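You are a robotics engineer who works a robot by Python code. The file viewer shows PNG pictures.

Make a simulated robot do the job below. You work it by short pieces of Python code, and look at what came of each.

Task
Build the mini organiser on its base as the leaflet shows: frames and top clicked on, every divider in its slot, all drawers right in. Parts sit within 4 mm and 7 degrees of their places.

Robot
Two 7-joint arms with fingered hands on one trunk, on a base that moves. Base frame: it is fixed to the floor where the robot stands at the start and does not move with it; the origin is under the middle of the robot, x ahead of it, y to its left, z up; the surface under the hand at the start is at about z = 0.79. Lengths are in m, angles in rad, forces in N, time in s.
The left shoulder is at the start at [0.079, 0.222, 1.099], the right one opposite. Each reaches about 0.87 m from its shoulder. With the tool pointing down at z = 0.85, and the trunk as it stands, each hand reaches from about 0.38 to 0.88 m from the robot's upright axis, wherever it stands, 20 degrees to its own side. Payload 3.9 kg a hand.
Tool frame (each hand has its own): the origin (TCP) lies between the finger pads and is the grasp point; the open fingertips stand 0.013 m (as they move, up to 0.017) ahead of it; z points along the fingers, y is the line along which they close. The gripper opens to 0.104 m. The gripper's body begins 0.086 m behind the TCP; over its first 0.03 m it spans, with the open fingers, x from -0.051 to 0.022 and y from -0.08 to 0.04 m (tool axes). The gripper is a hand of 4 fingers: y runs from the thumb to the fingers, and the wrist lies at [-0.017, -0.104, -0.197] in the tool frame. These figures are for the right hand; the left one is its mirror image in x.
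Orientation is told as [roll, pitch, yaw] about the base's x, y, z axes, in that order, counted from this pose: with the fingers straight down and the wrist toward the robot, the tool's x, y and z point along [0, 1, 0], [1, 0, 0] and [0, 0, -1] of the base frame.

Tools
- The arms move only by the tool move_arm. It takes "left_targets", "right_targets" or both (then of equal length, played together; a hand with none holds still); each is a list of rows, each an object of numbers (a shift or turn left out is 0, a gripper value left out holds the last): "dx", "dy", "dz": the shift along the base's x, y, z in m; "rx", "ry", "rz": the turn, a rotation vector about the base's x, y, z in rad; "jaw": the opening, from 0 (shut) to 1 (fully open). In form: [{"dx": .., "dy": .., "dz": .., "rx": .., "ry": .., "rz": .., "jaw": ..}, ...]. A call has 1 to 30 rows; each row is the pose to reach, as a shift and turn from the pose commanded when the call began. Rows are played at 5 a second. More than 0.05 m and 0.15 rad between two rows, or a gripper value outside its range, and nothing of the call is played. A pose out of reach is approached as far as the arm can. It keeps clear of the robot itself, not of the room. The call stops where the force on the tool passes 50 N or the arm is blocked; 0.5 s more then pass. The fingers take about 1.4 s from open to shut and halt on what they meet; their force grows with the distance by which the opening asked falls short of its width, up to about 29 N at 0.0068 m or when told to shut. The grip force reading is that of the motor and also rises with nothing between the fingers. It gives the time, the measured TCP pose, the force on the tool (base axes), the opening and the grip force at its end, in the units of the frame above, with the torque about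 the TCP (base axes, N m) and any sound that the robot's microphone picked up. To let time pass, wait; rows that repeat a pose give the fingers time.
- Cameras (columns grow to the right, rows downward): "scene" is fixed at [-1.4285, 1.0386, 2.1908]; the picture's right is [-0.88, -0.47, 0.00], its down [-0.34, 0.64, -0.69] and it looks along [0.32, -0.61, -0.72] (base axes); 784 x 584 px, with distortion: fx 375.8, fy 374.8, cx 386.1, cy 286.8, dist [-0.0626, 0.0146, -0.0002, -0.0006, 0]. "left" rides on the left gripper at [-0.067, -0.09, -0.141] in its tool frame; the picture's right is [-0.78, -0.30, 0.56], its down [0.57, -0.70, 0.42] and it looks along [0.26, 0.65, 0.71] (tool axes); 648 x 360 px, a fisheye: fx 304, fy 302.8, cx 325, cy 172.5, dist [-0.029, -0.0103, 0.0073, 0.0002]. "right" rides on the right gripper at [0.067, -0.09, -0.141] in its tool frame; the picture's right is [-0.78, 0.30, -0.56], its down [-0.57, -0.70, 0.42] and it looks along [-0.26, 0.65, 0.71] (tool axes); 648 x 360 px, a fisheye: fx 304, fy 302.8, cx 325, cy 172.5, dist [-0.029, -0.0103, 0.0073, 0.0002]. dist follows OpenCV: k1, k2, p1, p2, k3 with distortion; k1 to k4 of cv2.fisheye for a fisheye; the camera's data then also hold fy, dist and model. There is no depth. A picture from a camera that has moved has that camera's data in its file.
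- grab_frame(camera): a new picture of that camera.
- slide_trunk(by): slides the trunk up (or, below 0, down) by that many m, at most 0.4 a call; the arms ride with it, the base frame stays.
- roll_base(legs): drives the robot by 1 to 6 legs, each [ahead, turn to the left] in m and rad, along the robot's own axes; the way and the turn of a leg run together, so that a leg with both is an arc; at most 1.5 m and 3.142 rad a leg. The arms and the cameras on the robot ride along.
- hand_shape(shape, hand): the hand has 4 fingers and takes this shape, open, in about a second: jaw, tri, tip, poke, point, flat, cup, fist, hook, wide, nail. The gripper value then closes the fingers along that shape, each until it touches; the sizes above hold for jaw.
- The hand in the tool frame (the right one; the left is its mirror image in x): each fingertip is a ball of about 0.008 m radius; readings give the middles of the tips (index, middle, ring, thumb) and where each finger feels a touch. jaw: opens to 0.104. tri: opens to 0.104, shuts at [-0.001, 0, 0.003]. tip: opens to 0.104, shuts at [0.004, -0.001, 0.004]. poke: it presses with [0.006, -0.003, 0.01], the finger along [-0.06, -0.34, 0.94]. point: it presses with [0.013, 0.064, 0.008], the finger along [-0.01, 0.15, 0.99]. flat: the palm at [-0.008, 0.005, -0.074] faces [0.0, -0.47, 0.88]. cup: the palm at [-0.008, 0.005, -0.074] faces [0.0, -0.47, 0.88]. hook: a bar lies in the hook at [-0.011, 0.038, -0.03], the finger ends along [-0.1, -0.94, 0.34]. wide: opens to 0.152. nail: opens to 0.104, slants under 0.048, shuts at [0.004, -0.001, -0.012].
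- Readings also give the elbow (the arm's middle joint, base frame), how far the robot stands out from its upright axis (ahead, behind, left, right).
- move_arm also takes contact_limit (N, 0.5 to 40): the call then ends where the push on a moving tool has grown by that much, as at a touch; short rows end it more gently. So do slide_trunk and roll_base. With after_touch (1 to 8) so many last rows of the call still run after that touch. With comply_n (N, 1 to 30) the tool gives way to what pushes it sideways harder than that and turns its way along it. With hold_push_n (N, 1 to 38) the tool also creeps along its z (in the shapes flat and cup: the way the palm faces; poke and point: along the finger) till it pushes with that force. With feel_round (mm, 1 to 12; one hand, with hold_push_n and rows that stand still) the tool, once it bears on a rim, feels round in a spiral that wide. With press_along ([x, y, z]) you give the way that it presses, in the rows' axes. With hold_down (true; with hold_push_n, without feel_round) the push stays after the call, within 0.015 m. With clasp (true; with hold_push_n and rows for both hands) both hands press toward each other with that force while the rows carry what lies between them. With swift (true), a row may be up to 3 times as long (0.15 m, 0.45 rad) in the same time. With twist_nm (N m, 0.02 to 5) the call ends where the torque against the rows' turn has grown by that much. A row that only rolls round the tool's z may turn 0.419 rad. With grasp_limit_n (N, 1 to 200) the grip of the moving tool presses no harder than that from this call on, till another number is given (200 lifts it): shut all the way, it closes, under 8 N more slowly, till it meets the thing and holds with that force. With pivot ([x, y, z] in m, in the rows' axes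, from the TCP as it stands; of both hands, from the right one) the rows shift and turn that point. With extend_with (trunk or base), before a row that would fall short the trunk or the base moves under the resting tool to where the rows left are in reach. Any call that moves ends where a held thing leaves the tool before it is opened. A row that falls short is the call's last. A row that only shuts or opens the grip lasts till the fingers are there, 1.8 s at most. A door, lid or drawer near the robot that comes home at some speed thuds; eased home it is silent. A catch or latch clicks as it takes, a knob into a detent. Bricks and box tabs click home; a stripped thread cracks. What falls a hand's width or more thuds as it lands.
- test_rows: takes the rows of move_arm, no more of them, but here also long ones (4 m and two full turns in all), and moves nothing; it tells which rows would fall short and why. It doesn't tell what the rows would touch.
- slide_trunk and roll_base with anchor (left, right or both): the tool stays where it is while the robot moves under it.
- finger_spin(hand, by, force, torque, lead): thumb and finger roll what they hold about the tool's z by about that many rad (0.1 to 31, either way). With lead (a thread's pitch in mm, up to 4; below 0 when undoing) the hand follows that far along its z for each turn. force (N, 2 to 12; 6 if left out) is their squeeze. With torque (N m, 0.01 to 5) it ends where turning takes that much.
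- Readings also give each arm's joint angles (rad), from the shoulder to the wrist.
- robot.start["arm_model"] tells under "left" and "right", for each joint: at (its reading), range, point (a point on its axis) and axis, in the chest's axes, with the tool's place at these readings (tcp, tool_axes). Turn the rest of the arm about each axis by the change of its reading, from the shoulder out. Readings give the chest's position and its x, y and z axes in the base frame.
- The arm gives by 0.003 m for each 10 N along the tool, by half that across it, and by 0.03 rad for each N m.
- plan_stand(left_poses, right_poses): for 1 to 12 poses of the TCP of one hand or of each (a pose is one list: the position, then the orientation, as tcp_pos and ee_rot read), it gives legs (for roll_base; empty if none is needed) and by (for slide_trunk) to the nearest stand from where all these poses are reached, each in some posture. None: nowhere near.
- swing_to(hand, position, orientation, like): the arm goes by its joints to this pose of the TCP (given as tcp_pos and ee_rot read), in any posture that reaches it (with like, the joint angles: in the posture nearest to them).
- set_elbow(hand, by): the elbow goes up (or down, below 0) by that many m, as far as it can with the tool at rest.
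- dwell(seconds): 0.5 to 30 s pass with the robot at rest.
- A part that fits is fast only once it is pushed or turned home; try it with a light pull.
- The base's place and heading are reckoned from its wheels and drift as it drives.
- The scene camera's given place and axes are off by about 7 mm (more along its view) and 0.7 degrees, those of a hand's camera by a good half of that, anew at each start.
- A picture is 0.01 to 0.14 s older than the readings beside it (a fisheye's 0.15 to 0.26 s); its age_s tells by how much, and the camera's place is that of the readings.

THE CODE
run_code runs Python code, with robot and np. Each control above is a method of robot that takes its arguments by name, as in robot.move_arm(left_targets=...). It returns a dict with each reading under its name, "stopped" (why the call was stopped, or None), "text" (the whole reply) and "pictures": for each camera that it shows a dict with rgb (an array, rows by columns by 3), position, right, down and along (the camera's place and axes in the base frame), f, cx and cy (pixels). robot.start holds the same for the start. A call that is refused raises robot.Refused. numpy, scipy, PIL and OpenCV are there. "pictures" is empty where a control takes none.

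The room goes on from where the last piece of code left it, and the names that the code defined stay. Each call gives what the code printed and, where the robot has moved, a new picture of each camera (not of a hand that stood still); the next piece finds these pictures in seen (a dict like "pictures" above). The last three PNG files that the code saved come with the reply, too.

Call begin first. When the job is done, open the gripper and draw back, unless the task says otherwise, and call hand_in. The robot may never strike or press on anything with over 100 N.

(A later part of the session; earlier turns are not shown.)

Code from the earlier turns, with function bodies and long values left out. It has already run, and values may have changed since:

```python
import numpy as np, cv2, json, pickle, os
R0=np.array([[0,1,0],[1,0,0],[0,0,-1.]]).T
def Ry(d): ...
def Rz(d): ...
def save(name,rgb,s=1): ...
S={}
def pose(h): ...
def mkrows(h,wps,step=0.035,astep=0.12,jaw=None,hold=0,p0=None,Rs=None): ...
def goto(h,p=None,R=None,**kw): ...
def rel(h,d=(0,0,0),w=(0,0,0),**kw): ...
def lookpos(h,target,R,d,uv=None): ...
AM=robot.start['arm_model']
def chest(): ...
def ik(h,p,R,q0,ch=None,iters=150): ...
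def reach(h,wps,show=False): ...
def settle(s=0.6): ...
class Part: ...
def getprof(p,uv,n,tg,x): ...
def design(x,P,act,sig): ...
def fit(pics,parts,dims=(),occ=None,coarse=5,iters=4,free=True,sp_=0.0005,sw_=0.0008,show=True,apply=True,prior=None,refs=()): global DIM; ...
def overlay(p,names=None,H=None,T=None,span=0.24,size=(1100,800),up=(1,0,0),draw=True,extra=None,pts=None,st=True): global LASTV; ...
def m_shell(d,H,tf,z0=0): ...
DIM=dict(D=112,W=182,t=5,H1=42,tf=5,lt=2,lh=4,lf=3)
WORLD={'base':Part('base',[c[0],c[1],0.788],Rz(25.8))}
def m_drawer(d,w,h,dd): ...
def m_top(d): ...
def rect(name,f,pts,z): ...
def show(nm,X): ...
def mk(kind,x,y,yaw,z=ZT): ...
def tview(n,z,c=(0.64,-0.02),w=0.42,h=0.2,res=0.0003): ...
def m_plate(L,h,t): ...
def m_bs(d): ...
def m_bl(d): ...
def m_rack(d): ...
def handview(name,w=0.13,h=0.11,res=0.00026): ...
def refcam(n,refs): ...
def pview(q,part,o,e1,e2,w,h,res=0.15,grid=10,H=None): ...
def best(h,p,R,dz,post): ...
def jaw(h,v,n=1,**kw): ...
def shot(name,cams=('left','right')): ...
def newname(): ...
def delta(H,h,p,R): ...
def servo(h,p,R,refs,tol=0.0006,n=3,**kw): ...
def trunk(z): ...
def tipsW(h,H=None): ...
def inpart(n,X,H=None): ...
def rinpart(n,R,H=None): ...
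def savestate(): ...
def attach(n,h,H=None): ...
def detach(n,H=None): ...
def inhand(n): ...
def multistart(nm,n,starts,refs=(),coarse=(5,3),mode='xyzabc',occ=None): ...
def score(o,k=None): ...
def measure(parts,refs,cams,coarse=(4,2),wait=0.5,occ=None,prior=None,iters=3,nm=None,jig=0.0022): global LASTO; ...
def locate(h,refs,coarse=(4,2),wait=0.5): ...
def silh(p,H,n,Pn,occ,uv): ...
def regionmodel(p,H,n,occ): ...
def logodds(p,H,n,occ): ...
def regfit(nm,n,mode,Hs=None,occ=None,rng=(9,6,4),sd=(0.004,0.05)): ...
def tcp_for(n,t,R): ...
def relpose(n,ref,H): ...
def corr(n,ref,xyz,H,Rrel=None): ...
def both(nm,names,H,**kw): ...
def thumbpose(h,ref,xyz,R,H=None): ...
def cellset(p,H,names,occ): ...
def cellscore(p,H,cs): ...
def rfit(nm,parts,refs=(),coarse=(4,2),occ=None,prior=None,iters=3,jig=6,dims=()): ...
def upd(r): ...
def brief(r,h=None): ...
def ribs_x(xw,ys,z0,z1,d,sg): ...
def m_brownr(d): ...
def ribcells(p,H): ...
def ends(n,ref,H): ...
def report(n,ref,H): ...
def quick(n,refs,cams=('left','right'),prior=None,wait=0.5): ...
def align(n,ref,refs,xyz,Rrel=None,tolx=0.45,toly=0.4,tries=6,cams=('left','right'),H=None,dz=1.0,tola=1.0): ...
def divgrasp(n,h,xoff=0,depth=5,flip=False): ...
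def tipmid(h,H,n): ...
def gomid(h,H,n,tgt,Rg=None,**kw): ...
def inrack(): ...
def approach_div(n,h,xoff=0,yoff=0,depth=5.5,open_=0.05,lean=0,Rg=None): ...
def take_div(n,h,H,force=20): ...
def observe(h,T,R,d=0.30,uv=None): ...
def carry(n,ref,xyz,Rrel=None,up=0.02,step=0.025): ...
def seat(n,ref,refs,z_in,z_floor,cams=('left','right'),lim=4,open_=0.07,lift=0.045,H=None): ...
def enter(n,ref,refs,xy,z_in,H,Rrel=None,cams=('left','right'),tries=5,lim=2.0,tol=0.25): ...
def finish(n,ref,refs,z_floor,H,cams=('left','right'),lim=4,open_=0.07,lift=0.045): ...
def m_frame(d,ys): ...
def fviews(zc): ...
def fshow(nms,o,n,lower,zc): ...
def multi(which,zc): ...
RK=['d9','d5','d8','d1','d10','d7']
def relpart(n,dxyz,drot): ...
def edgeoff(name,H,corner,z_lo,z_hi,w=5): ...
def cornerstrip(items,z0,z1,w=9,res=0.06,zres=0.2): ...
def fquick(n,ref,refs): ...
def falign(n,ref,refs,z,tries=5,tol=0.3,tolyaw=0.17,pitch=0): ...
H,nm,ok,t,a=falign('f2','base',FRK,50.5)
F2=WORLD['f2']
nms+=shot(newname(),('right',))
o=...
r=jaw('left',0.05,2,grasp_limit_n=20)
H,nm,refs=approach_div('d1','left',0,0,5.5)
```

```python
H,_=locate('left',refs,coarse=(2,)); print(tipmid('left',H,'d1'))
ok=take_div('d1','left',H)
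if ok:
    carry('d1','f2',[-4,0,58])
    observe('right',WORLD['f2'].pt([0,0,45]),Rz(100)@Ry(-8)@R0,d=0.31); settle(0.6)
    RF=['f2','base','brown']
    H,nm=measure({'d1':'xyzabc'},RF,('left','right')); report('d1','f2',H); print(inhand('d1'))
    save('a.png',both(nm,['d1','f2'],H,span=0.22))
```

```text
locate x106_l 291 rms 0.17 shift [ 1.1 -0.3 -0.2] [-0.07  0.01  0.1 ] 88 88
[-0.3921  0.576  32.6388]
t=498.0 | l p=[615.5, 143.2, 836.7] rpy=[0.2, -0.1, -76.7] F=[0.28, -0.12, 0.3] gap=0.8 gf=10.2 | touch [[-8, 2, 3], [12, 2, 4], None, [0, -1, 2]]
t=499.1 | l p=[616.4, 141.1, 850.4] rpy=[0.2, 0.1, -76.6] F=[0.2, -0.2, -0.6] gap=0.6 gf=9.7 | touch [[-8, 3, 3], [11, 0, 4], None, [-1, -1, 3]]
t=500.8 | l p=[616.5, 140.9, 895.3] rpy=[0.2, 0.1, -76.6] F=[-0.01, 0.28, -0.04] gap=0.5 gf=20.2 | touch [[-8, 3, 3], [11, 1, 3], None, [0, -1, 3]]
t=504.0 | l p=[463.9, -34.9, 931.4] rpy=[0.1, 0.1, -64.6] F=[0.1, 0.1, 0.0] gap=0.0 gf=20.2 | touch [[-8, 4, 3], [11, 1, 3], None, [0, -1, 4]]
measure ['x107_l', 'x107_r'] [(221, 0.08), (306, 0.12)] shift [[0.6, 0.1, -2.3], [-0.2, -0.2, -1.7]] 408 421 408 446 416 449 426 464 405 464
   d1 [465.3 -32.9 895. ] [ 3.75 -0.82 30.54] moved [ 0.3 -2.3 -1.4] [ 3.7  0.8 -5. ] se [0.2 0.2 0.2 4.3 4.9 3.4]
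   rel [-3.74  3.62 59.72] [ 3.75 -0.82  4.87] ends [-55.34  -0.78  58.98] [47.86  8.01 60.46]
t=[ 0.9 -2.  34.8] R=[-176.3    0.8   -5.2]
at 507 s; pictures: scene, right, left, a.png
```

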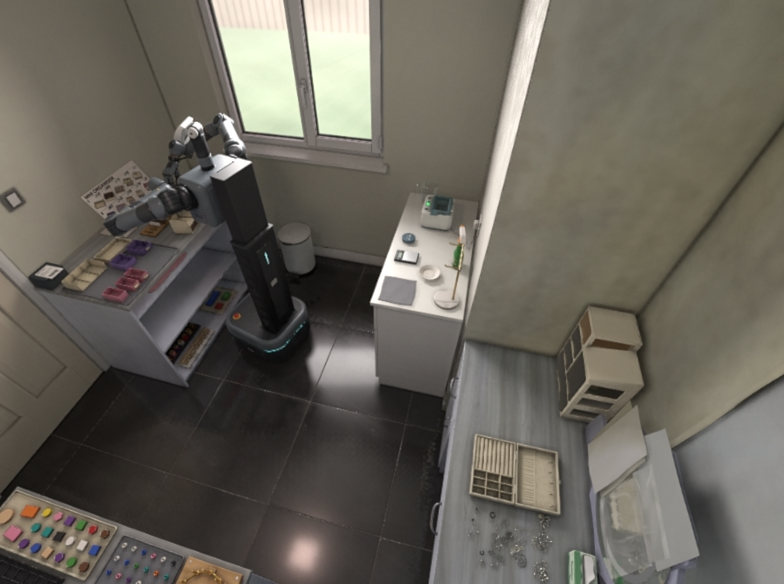

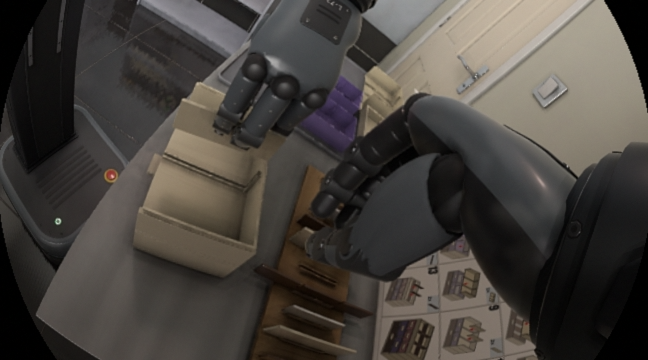

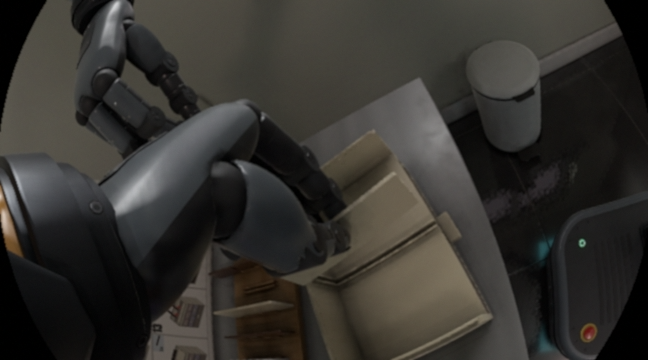

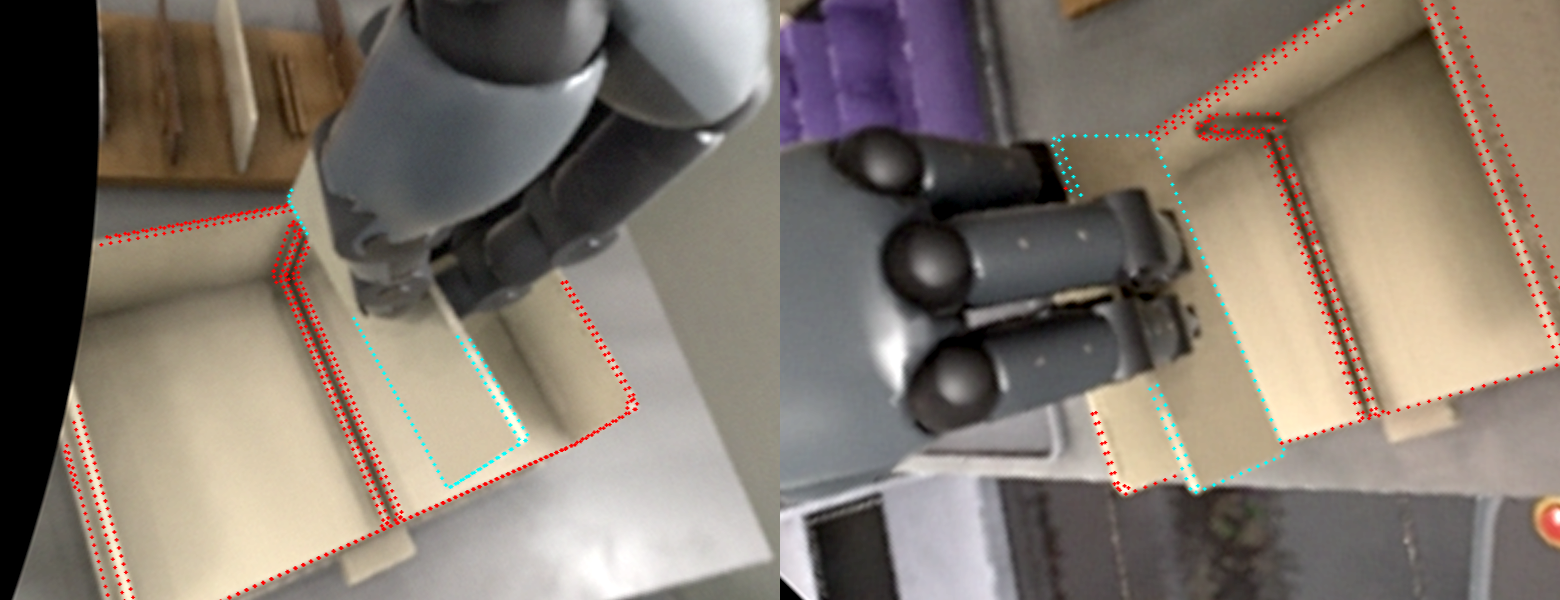

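```python
Rr=Ry(2.5)
out=align('d1','f2',RF,[-5.0,0,57],Rr,H=H,tries=3,tolx=0.8,toly=0.8)
print(type(out),len(out))
H,nm=out[0],out[1]
H,nm=measure({'d1':'xyzabc'},RF,('left','right')); report('d1','f2',H); print(inhand('d1'))
save('a.png',both(nm,['d1','f2'],H,span=0.16))
```

```text
rel [-3.74  3.62 59.72] [ 3.75 -0.82  4.87] ends [-55.34  -0.78  58.98] [47.86  8.01 60.46]
x108_l [0.11, 0.11] t=[ 0.5 -2.  35. ] R=[-176.4    0.6   -4.9]   rel [-5.11 -0.15 56.35] [ 0.04  2.9  -0.33] ends [-56.83   0.15  58.97] [46.62 -0.45 53.73]
<class 'tuple'> 3
measure ['x109_l', 'x109_r'] [(239, 0.1), (299, 0.11)] shift [[0.9, -0.4, -1.5], [-0.2, -0.1, -1.7]] 439 474 419 456 439 461 425 474 417 452
   d1 [465.4 -37.  891.7] [ 0.07  3.   25.35] moved [-0.1 -0.   0.1] [ 0.  -0.1 -0. ] se [0.2 0.2 0.2 3.8 3.9 3.9]
   rel [-5.41 -0.2  56.37] [ 0.07  3.   -0.32] ends [-57.13   0.08  59.08] [46.31 -0.49 53.66]
t=[ 0.4 -2.  35.1] R=[-176.4    0.5   -4.9]
at 509 s; pictures: scene, left, a.png
```

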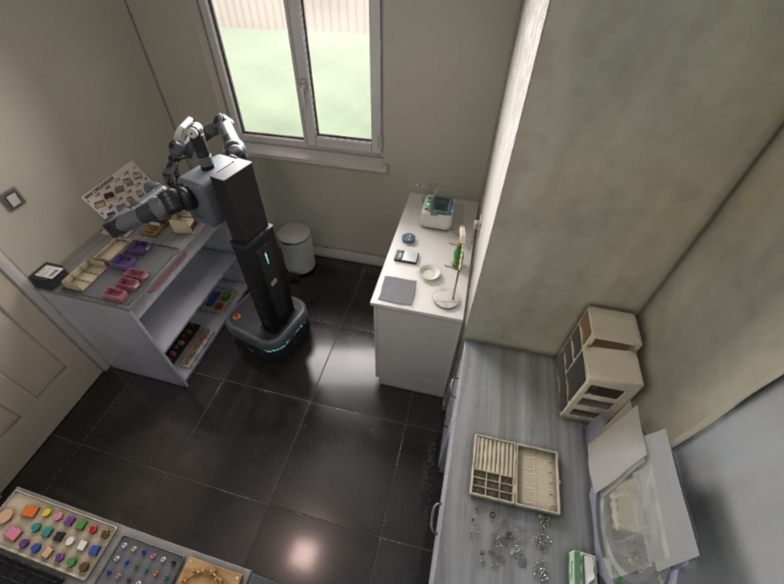

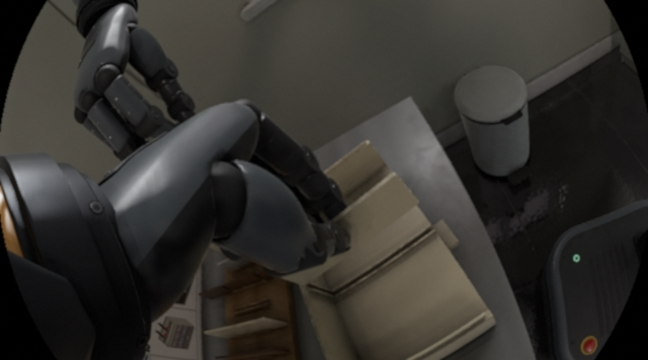

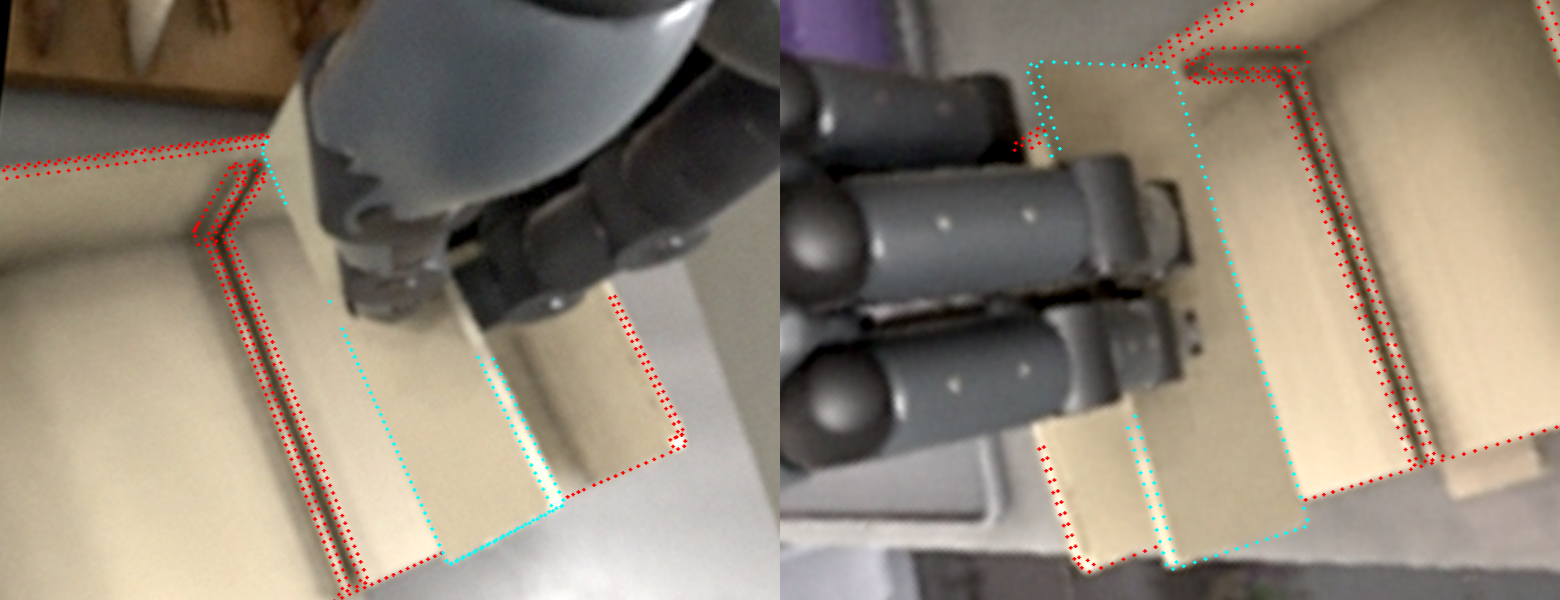

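```python
d,w=corr('d1','f2',[-4.6,0,48],H,Rr); r=rel('left',d,w,step=0.004,contact_limit=2.5,hold=1)
H,nm=quick('d1',RF); report('d1','f2',H)
ok,H,nm=enter('d1','f2',RF,[-4.6,0],33,H,Rr)
print(ok,S['left_ft_force'])
save('a.png',both(nm,['d1','f2'],H,span=0.16))
```

```text
t=509.6 | l p=[466.3, -35.7, 919.9] rpy=[-2.7, -4.0, -68.8] F=[-0.1, 0.0, 0.6] gap=0.0 gf=20.0 | touch [[-8, 2, 2], [11, 0, 3], None, [0, -1, 3]]
x110_l [0.11, 0.11] t=[ 0.4 -2.2 34.9] R=[-176.3    0.6   -5. ]   rel [-4.52  0.46 48.14] [0.06 2.5  0.18] ends [-56.26   0.3   50.4 ] [47.23  0.63 45.88]
x111_l [0.11, 0.11] t=[ 0.4 -2.2 35. ] R=[-176.2    0.6   -5. ]   rel [-4.33  0.33 48.03] [0.14 2.49 0.2 ] ends [-56.08   0.15  50.28] [47.41  0.52 45.78]
x112_l [0.11, 0.11] t=[ 0.5 -2.3 35.2] R=[-176.1    0.5   -4.8]   rel [-4.05 -0.1  33.1 ] [0.22 2.57 0.04] ends [-55.79  -0.13  35.42] [47.69 -0.06 30.78]
True [0.8, -0.3, -0.6]
at 513 s; pictures: scene, left, a.png
```

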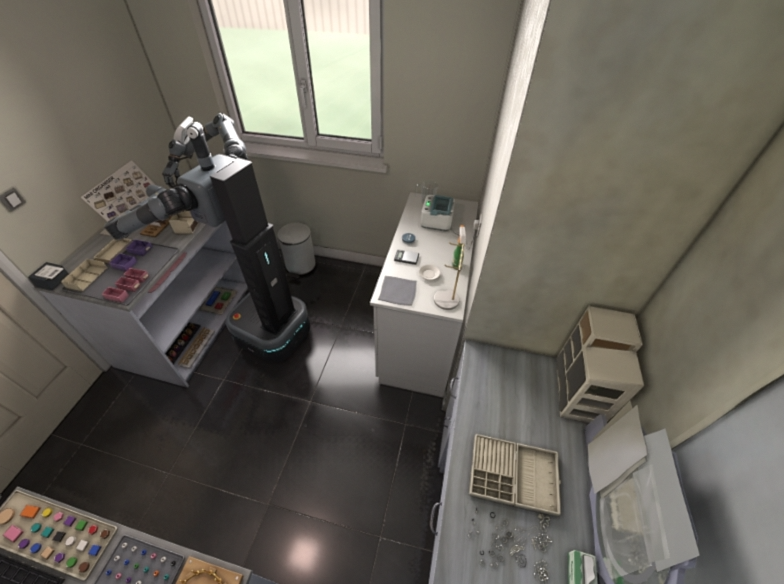

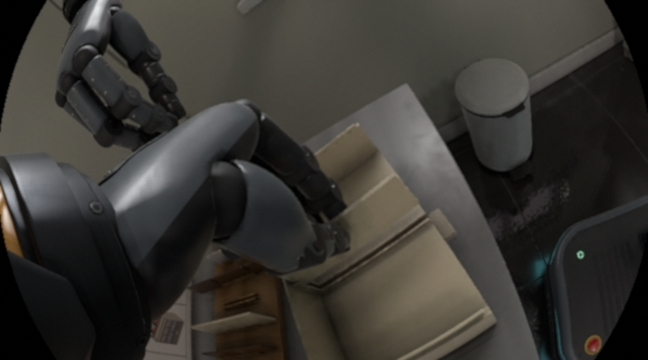

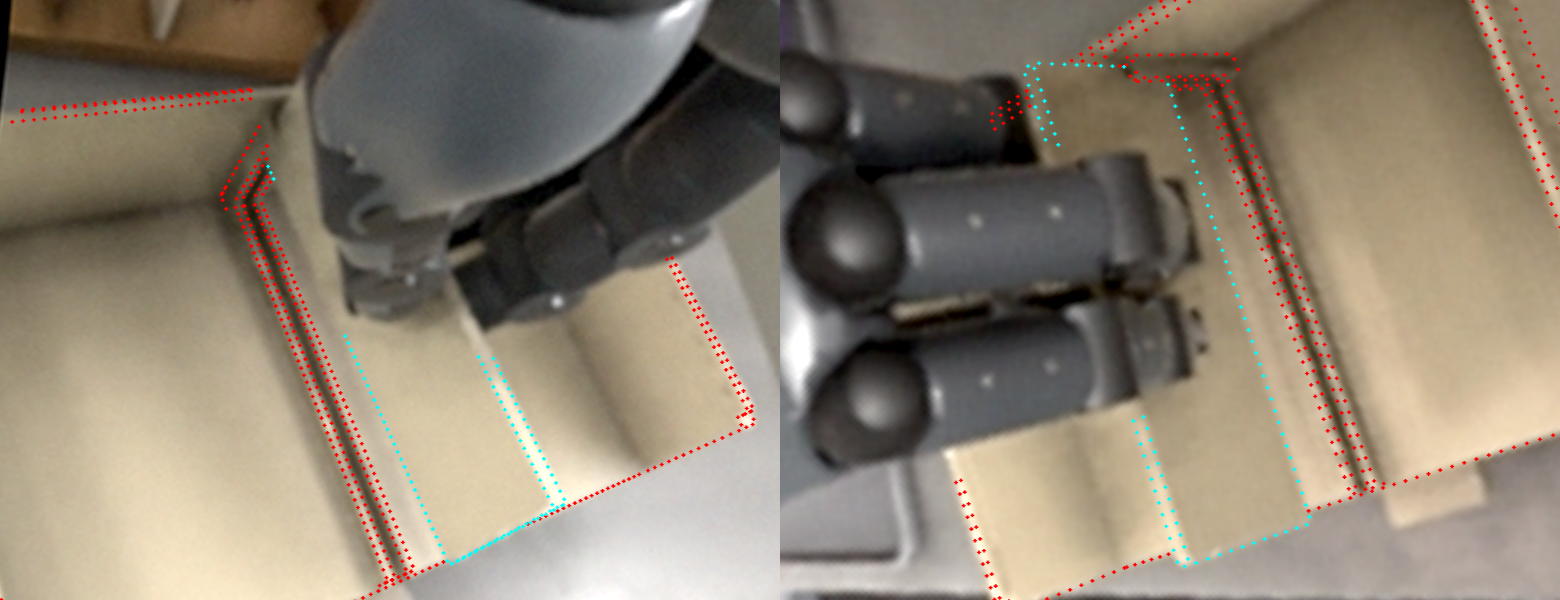

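```python
d,w=corr('d1','f2',[-4.4,0,17],H,Rr); r=rel('left',d,w,step=0.004,contact_limit=2.5,hold=1)
H,nm=quick('d1',RF); report('d1','f2',H)
if not r['stopped']:
    d,w=corr('d1','f2',[-4.2,0,10],H,Rr); r=rel('left',d,w,step=0.002,contact_limit=2.5,hold=1)
    H,nm=quick('d1',RF); report('d1','f2',H)
save('a.png',both(nm,['d1','f2'],H,span=0.16))
```

```text
t=514.6 | l p=[464.8, -36.1, 887.9] rpy=[-2.8, -4.2, -68.9] F=[-0.1, -0.2, -0.2] gap=0.0 gf=19.4 | touch [[-8, 2, 3], [11, 1, 2], None, [1, -1, 3]]
x113_l [0.18, 0.13] t=[ 0.5 -3.  35.1] R=[-175.7    0.5   -5.3]   rel [-4.92  0.44 16.4 ] [0.3  2.65 0.54] ends [-56.66  -0.05  18.79] [46.82  0.93 14.01]
t=516.3 | l p=[465.2, -34.7, 882.9] rpy=[-2.2, -4.3, -69.3] F=[-0.4, 1.4, 0.3] gap=0.0 gf=20.4 | touch [[-8, 2, 3], [11, 1, 3], None, [1, -3, 3]]
x114_l [0.16, 0.13] t=[ 0.8 -3.  35.2] R=[-175.6    0.6   -5.3]   rel [-3.23  0.2  10.45] [0.34 1.92 0.12] ends [-55.     0.09  12.18] [48.53  0.3   8.71]
at 517 s; pictures: scene, left, a.png
```

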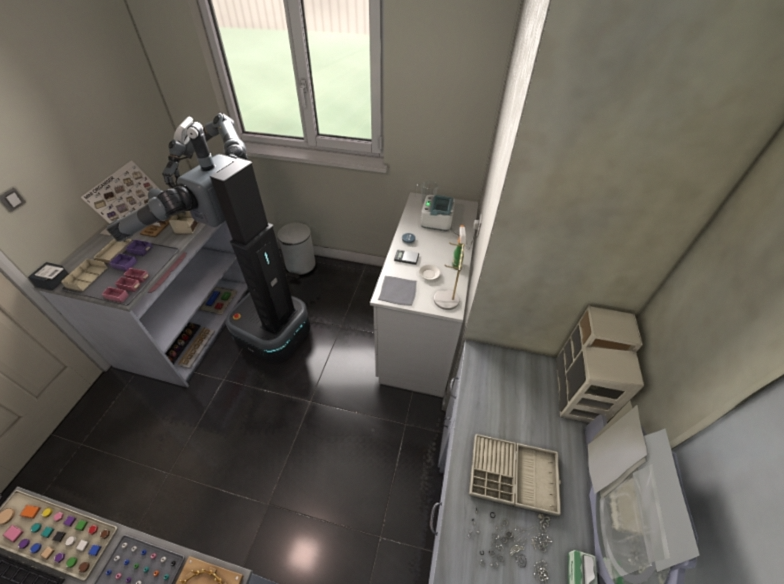

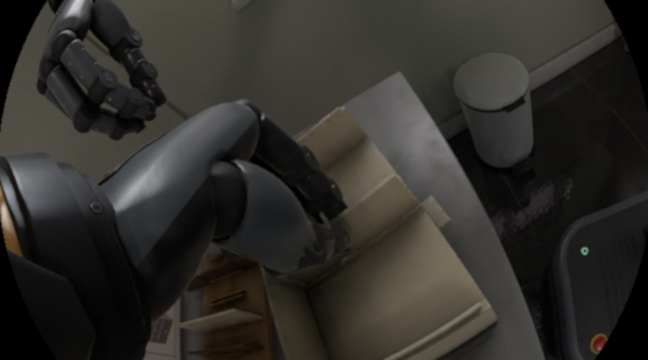

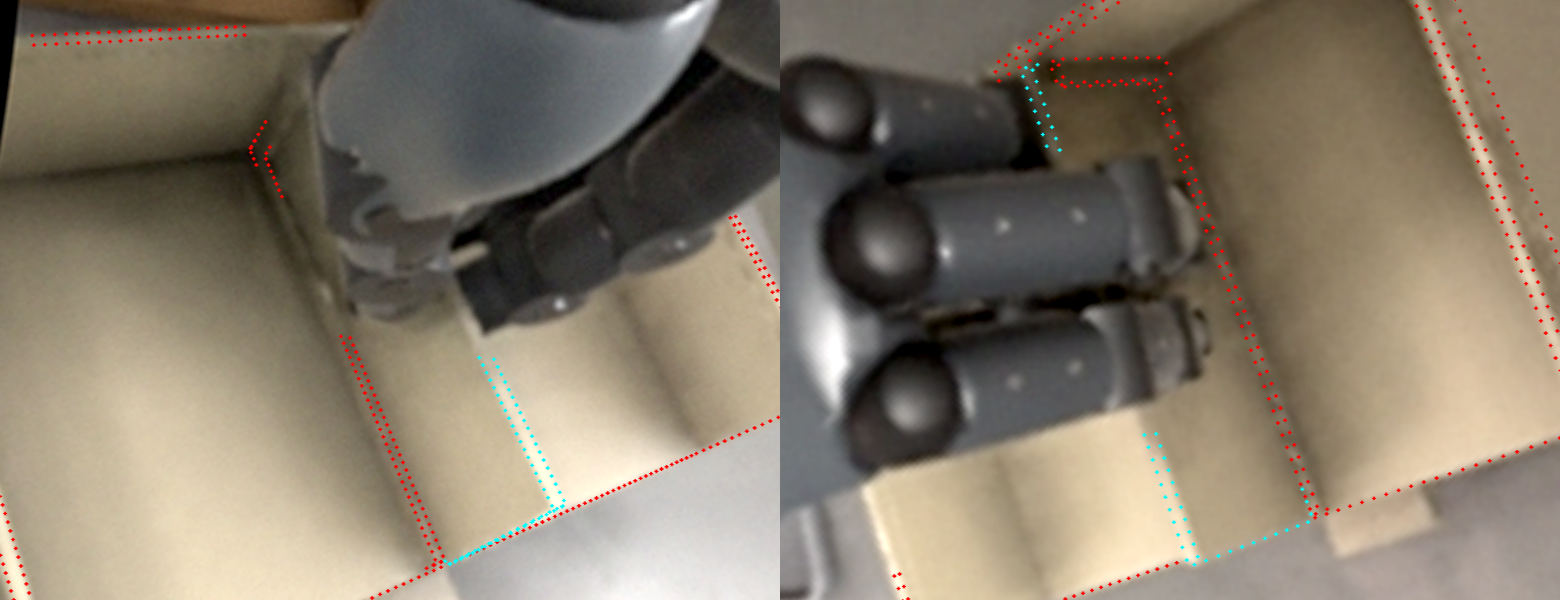

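```python
d,w=corr('d1','f2',[-3.0,0.1,8.0],H,np.eye(3)); r=rel('left',d,w,step=0.002,astep=0.015,contact_limit=3,hold=1)
H,nm=quick('d1',RF); report('d1','f2',H)
ok,H,nm=finish('d1','f2',RF,7.2,H)
settle(0.6)
H,nm=measure({'d1':'xyzabc'},RF,('left','right'),jig=2); report('d1','f2',H)
save('a.png',both(nm,['d1','f2'],H,span=0.16)); savestate()
```

```text
t=517.9 | l p=[465.0, -35.3, 879.1] rpy=[-0.5, -4.4, -69.8] F=[1.1, 0.1, 0.9] gap=0.0 gf=19.9 | touch [[-8, 2, 2], [12, 1, 3], None, [1, -1, 4]]
x115_l [0.18, 0.13] t=[ 1.1 -2.9 35.3] R=[-175.5    0.6   -5.3]   rel [-3.51  0.19  7.89] [ 0.13  0.36 -0.11] ends [-55.3    0.29   8.22] [48.29  0.09  7.57]
t=518.9 | l p=[465.0, -35.3, 879.0] rpy=[-0.4, -4.5, -69.8] F=[-0.2, 1.4, 3.3] gap=0.0 gf=19.8 | touch [[-8, 2, 3], [11, 1, 3], None, [1, -1, 3]]
x116_l [0.17, 0.14] t=[ 1.1 -3.  35. ] R=[-175.5    0.5   -5.4]   rel [-3.36  0.11  7.88] [ 0.04  0.38 -0.08] ends [-55.16   0.19   8.22] [48.43  0.03  7.53]
t=523.7 | l p=[466.2, -36.1, 920.5] rpy=[-0.5, -4.5, -69.9] F=[0.1, 0.0, 0.5] gap=6.8 gf=0.1
measure ['x117_l', 'x117_r'] [(247, 0.15), (291, 0.15)] shift [[0.1, -0.2, -0.8], [-0.2, -0.0, -1.7]] 401 400 391 388 398 388
   d1 [467.3 -34.7 842.5] [ 2.54 -1.7  26.53] moved [ 0.2  1.1 -0.7] [ 3.2 -0.8  1. ] se [ 1.5  2.6  0.2 66.5 31.6  4.2]
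   rel [-2.73  1.07  7.16] [ 2.54 -1.7   0.86] ends [-54.5    0.29   5.62] [49.03  1.84  8.69]
at 525 s; pictures: scene, left, a.png
```

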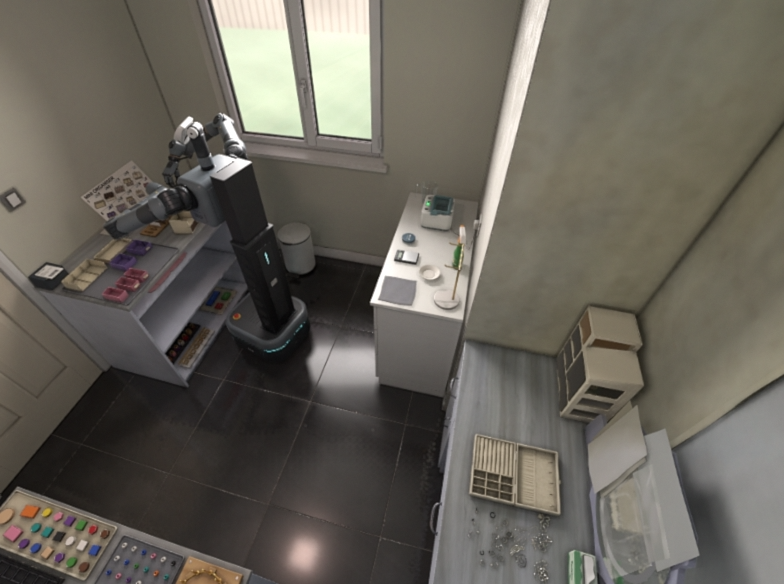

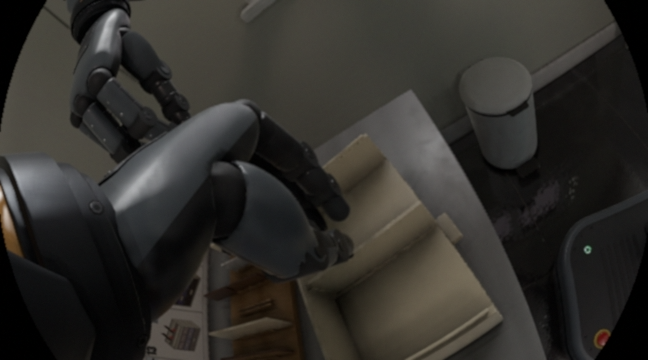

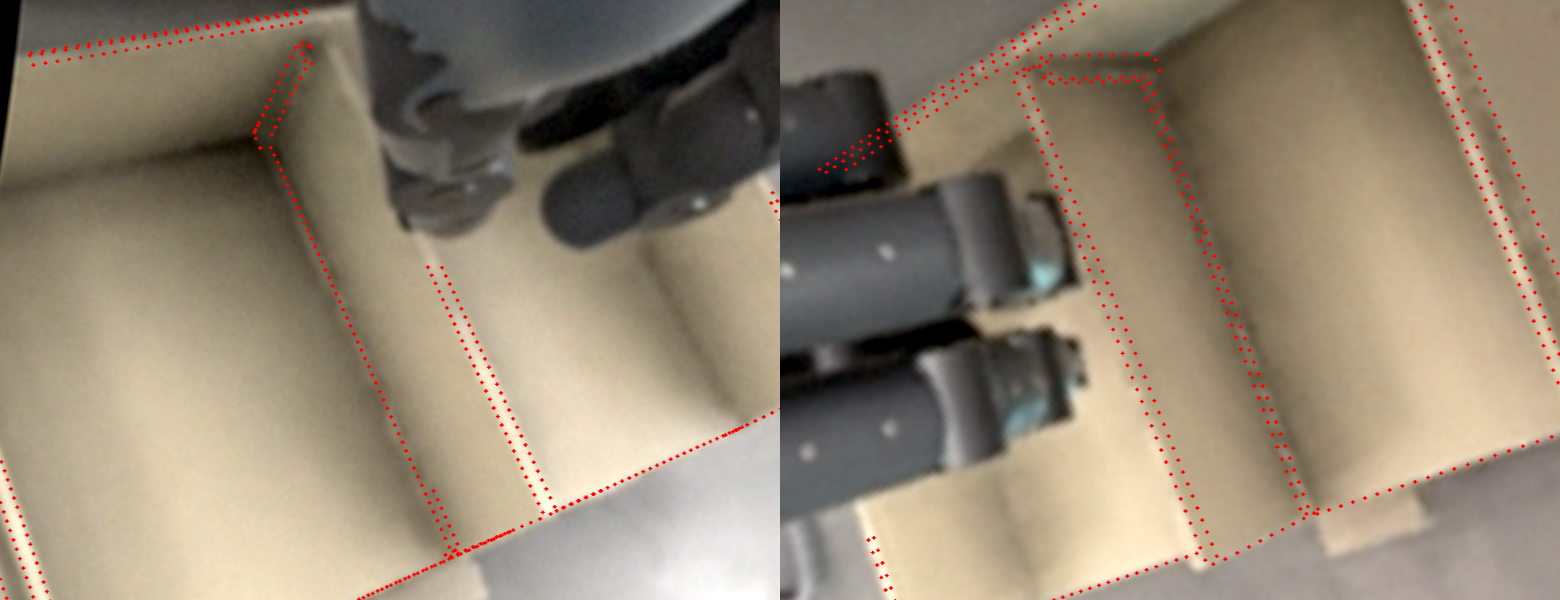

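```python
import time; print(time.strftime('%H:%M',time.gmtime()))
F2=WORLD['f2']; WORLD['d1']=Part('pa',F2.pt([-3.3,0,7.4]),F2.R)
rel('left',[0,0,0.03],quiet=True)
nms=[]
for yaw,pit,T,d in [(20,-22,[-10,0,25],0.30)]:
    R=Rz(yaw)@Ry(pit)@R0; po=lookpos('left',F2.pt(T),R,d,(440,165)); print(inpart('f2',po))
    assert inpart('f2',po)[2]>80 and reach('left',[(po,R)])
    goto('left',po,R,quiet=True,hold=1); settle(0.9); nms+=shot(newname(),('left',))
H,_=measure({},['f2','base','d1','brown'],('left',),nm=nms,jig=0)
save('a.png',np.hstack([overlay(nms[0],['f2','d1'],H=H,size=(800,900),span=0.12,T=F2.pt([-10,0,25]),up=F2.R[:,2],draw=d) for d in (False,True)]))
def track(h,poses,dz,seeds=12,n=14,rng=np.random.default_rng(1)):
    cp,cR=chest(); ch=(np.array([cp[0],cp[1],1.096+dz]),cR); rg=np.array(AM[h]['range']); res=[]
    seq=mkrows(h,poses[1:],step=0.06,astep=0.25,p0=np.array(poses[0][0]),Rs=poses[0][1])
    for k in range(seeds):
        q0=rg[:,0]+(rg[:,1]-rg[:,0])*rng.uniform(0.15,0.85,7)
        q,e,m,el=ik(h,*poses[0],q0,ch,iters=80)
        if e>1e-3: continue
        if any(np.abs(q-r[1]).max()<0.3 for r in res): continue
        qs=q.copy(); mm=m
        for p,R in seq:
            q,e,m,el=ik(h,p,R,q,ch,iters=30); mm=min(mm,m if e<1e-3 else -e)
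        res.append((round(mm,3),qs,q))
    res.sort(key=lambda r:-r[0]); return res
print(np.array(AM['left']['range']).T)
for n,y in [('puA',44.3),('puB',-44.3)]:
    P=WORLD[n]; yw=np.degrees(np.arctan2(P.R[1,0],P.R[0,0]))%360
    for off in (0,180):
      for dz in (0.05,0.12,0.2):
        y0=(yw+off)%360; y1=25.6+off
        pg=P.pt([50.6,0,32]); pe=F2.pt([15,y,39]); mid=(pg+pe)/2; mid[2]=0.95
        for y1_ in ([y1] if n=='puA' or off==0 else [y1,y1-360]):
            if n=='puA' and off: continue
            poses=[(pg,Rz(y0)@R0),([pg[0],pg[1],0.95],Rz(y0)@R0),(mid,Rz((y0+y1_)/2)@R0),([pe[0],pe[1],0.95],Rz(y1_)@R0),(pe,Rz(y1_)@R0)]
            r=track('left',poses,dz,seeds=8); print(n,round(y0),round(y1_),dz,[(a[0],np.round(a[1],1).tolist(),np.round(a[2],1).tolist()) for a in r[:1]])
```

```text
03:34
[-103.4612   93.7484  109.9976]
left hand would fall short: row 1 (row 1: joint 4, 6 at its end (1 is at the shoulder); short by 0.022 m and 0.244 rad; the last pose is in reach with the trunk moved by 0.05 m; with extend_with the robot looks for a place from which the rows are in reach)
left 
Traceback (most recent call last):
  File "code102", line 7, in <module>
    assert inpart('f2',po)[2]>80 and reach('left',[(po,R)])
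           ^^^^^^^^^^^^^^^^^^^^^^^^^^^^^^^^^^^^^^^^^^^^^^^^
AssertionError
at 525 s; pictures: scene, left
```

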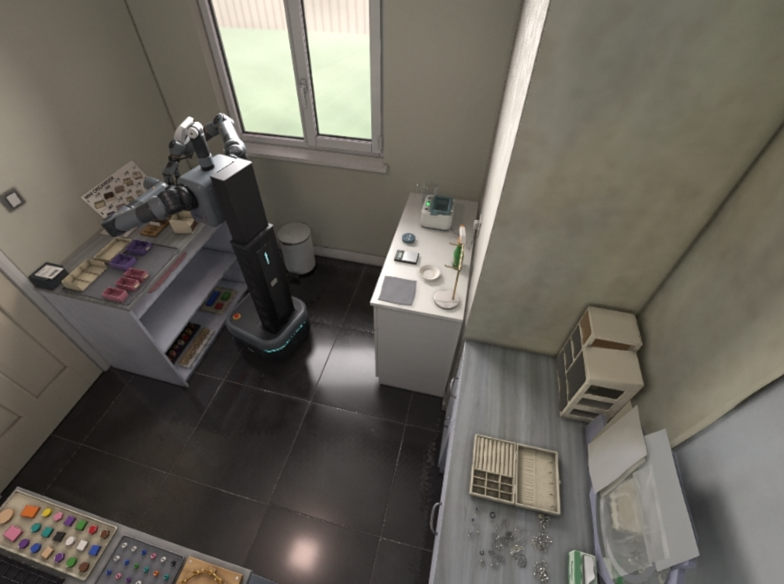

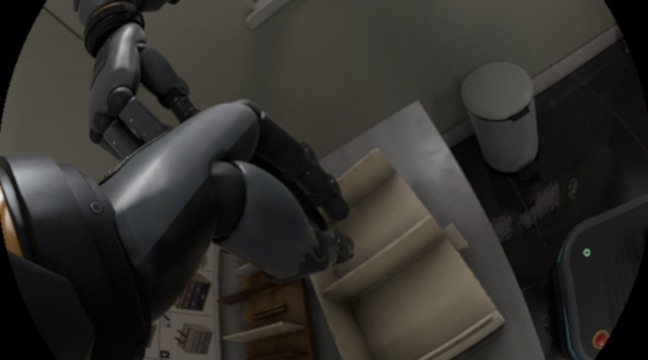

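```python
trunk(0.2)
nms=[]
for yaw,pit,T,d in [(20,-22,[-10,0,25],0.29)]:
    R=Rz(yaw)@Ry(pit)@R0; po=lookpos('left',F2.pt(T),R,d,(440,165)); print(inpart('f2',po))
    assert inpart('f2',po)[2]>80 and reach('left',[(po,R)])
    goto('left',po,R,quiet=True,hold=1); settle(0.9); nms+=shot(newname(),('left',))
H,_=measure({},['f2','base','d1','brown'],('left',),nm=nms,jig=0)
save('a.png',np.hstack([overlay(nms[0],['f2','d1'],H=H,size=(800,900),span=0.12,T=F2.pt([-10,0,25]),up=F2.R[:,2],draw=d) for d in (False,True)]))
def track(h,poses,dz,seeds=12,n=14,rng=np.random.default_rng(1)):
    cp,cR=chest(); ch=(np.array([cp[0],cp[1],1.096+dz]),cR); rg=np.array(AM[h]['range']); res=[]
    seq=mkrows(h,poses[1:],step=0.06,astep=0.25,p0=np.array(poses[0][0]),Rs=poses[0][1])
    for k in range(seeds):
        q0=rg[:,0]+(rg[:,1]-rg[:,0])*rng.uniform(0.15,0.85,7)
        q,e,m,el=ik(h,*poses[0],q0,ch,iters=80)
        if e>1e-3: continue
        if any(np.abs(q-r[1]).max()<0.3 for r in res): continue
        qs=q.copy(); mm=m
        for p,R in seq:
            q,e,m,el=ik(h,p,R,q,ch,iters=30); mm=min(mm,m if e<1e-3 else -e)
        res.append((round(mm,3),qs,q))
    res.sort(key=lambda r:-r[0]); return res
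print(np.array(AM['left']['range']).T)
for n,y in [('puA',44.3),('puB',-44.3)]:
    P=WORLD[n]; yw=np.degrees(np.arctan2(P.R[1,0],P.R[0,0]))%360
    for off in (0,180):
      for dz in (0.05,0.12,0.2):
        y0=(yw+off)%360; y1=25.6+off
        pg=P.pt([50.6,0,32]); pe=F2.pt([15,y,39]); mid=(pg+pe)/2; mid[2]=0.95
        for y1_ in ([y1] if n=='puA' or off==0 else [y1,y1-360]):
            if n=='puA' and off: continue
            poses=[(pg,Rz(y0)@R0),([pg[0],pg[1],0.95],Rz(y0)@R0),(mid,Rz((y0+y1_)/2)@R0),([pe[0],pe[1],0.95],Rz(y1_)@R0),(pe,Rz(y1_)@R0)]
            r=track('left',poses,dz,seeds=8); print(n,round(y0),round(y1_),dz,[(a[0],np.round(a[1],1).tolist(),np.round(a[2],1).tolist()) for a in r[:1]])
```

```text
trunk [-0.0004, 0.0009, 1.2941] None
[-95.6168  92.4102 103.9416]
measure ['x118_l'] [(286, 0.21)] shift [[-0.4, 1.6, -0.8]] 337 337
[[-1.1519 -0.4014 -2.5656  0.0349 -2.8623 -2.0071 -3.002 ]
 [ 2.9671  2.5656  2.5656  2.5133  2.8623  2.0071  3.002 ]]
puA 14 26 0.05 [(np.float64(0.164), [0.4, 1.1, -0.7, 2.0, 0.5, -1.2, 1.2], [1.7, 0.7, -1.8, 2.3, 1.0, -1.5, 2.4])]
puA 14 26 0.12 [(np.float64(0.228), [0.5, 1.1, -0.9, 1.9, 0.4, -1.0, 1.3], [1.4, 0.7, -1.8, 2.1, 0.7, -1.6, 2.4])]
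puA 14 26 0.2 [(np.float64(0.324), [0.9, 1.1, -1.6, 1.7, 0.3, -0.7, 1.8], [1.1, 0.6, -1.8, 1.9, 0.5, -1.6, 2.3])]
puB 191 26 0.05 [(np.float64(0.181), [1.3, 1.3, -1.7, 1.2, -1.1, 1.7, 0.3], [2.0, 0.4, -1.9, 1.6, -1.8, 1.3, -1.1])]
puB 191 26 0.12 [(np.float64(0.294), [1.3, 1.2, -1.9, 1.1, -1.0, 1.5, 0.2], [1.8, 0.3, -1.9, 1.5, -1.9, 1.3, -1.0])]
puB 191 26 0.2 [(np.float64(0.323), [0.8, 1.0, -1.3, 0.8, -1.4, 1.7, 0.2], [1.6, 0.2, -1.9, 1.3, -2.1, 1.2, -1.0])]
puB 11 206 0.05 [(np.float64(0.181), [0.4, 1.9, -0.9, 2.1, -2.1, 0.6, -2.1], [1.6, 0.4, -1.9, 0.9, -0.5, 1.4, 1.0])]
puB 11 -154 0.05 [(np.float64(0.047), [-0.3, 1.8, -0.3, 2.3, 0.5, -0.6, 1.5], [1.5, 0.4, -1.3, 1.2, 2.2, -1.5, -1.6])]
puB 11 206 0.12 [(np.float64(0.296), [0.9, 1.7, -1.5, 2.0, -2.4, 0.5, -1.8], [1.5, 0.3, -1.9, 0.8, -0.6, 1.4, 1.0])]
puB 11 -154 0.12 [(np.float64(0.154), [-0.3, 0.5, 0.0, 2.1, 0.3, -1.2, 0.3], [1.3, 0.3, -1.3, 1.1, 2.0, -1.5, -1.7])]
puB 11 206 0.2 [(np.float64(-0.356), [-0.1, 1.3, -0.7, 1.9, 0.1, -0.6, 1.4], [1.5, -0.2, -2.3, 0.4, 2.9, -1.5, 3.0])]
puB 11 -154 0.2 [(np.float64(0.277), [-0.3, 0.3, 0.0, 1.9, 0.2, -1.0, 0.2], [1.2, 0.1, -1.3, 0.9, 1.9, -1.5, -1.9])]
at 531 s; pictures: scene, right, left, a.png
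```

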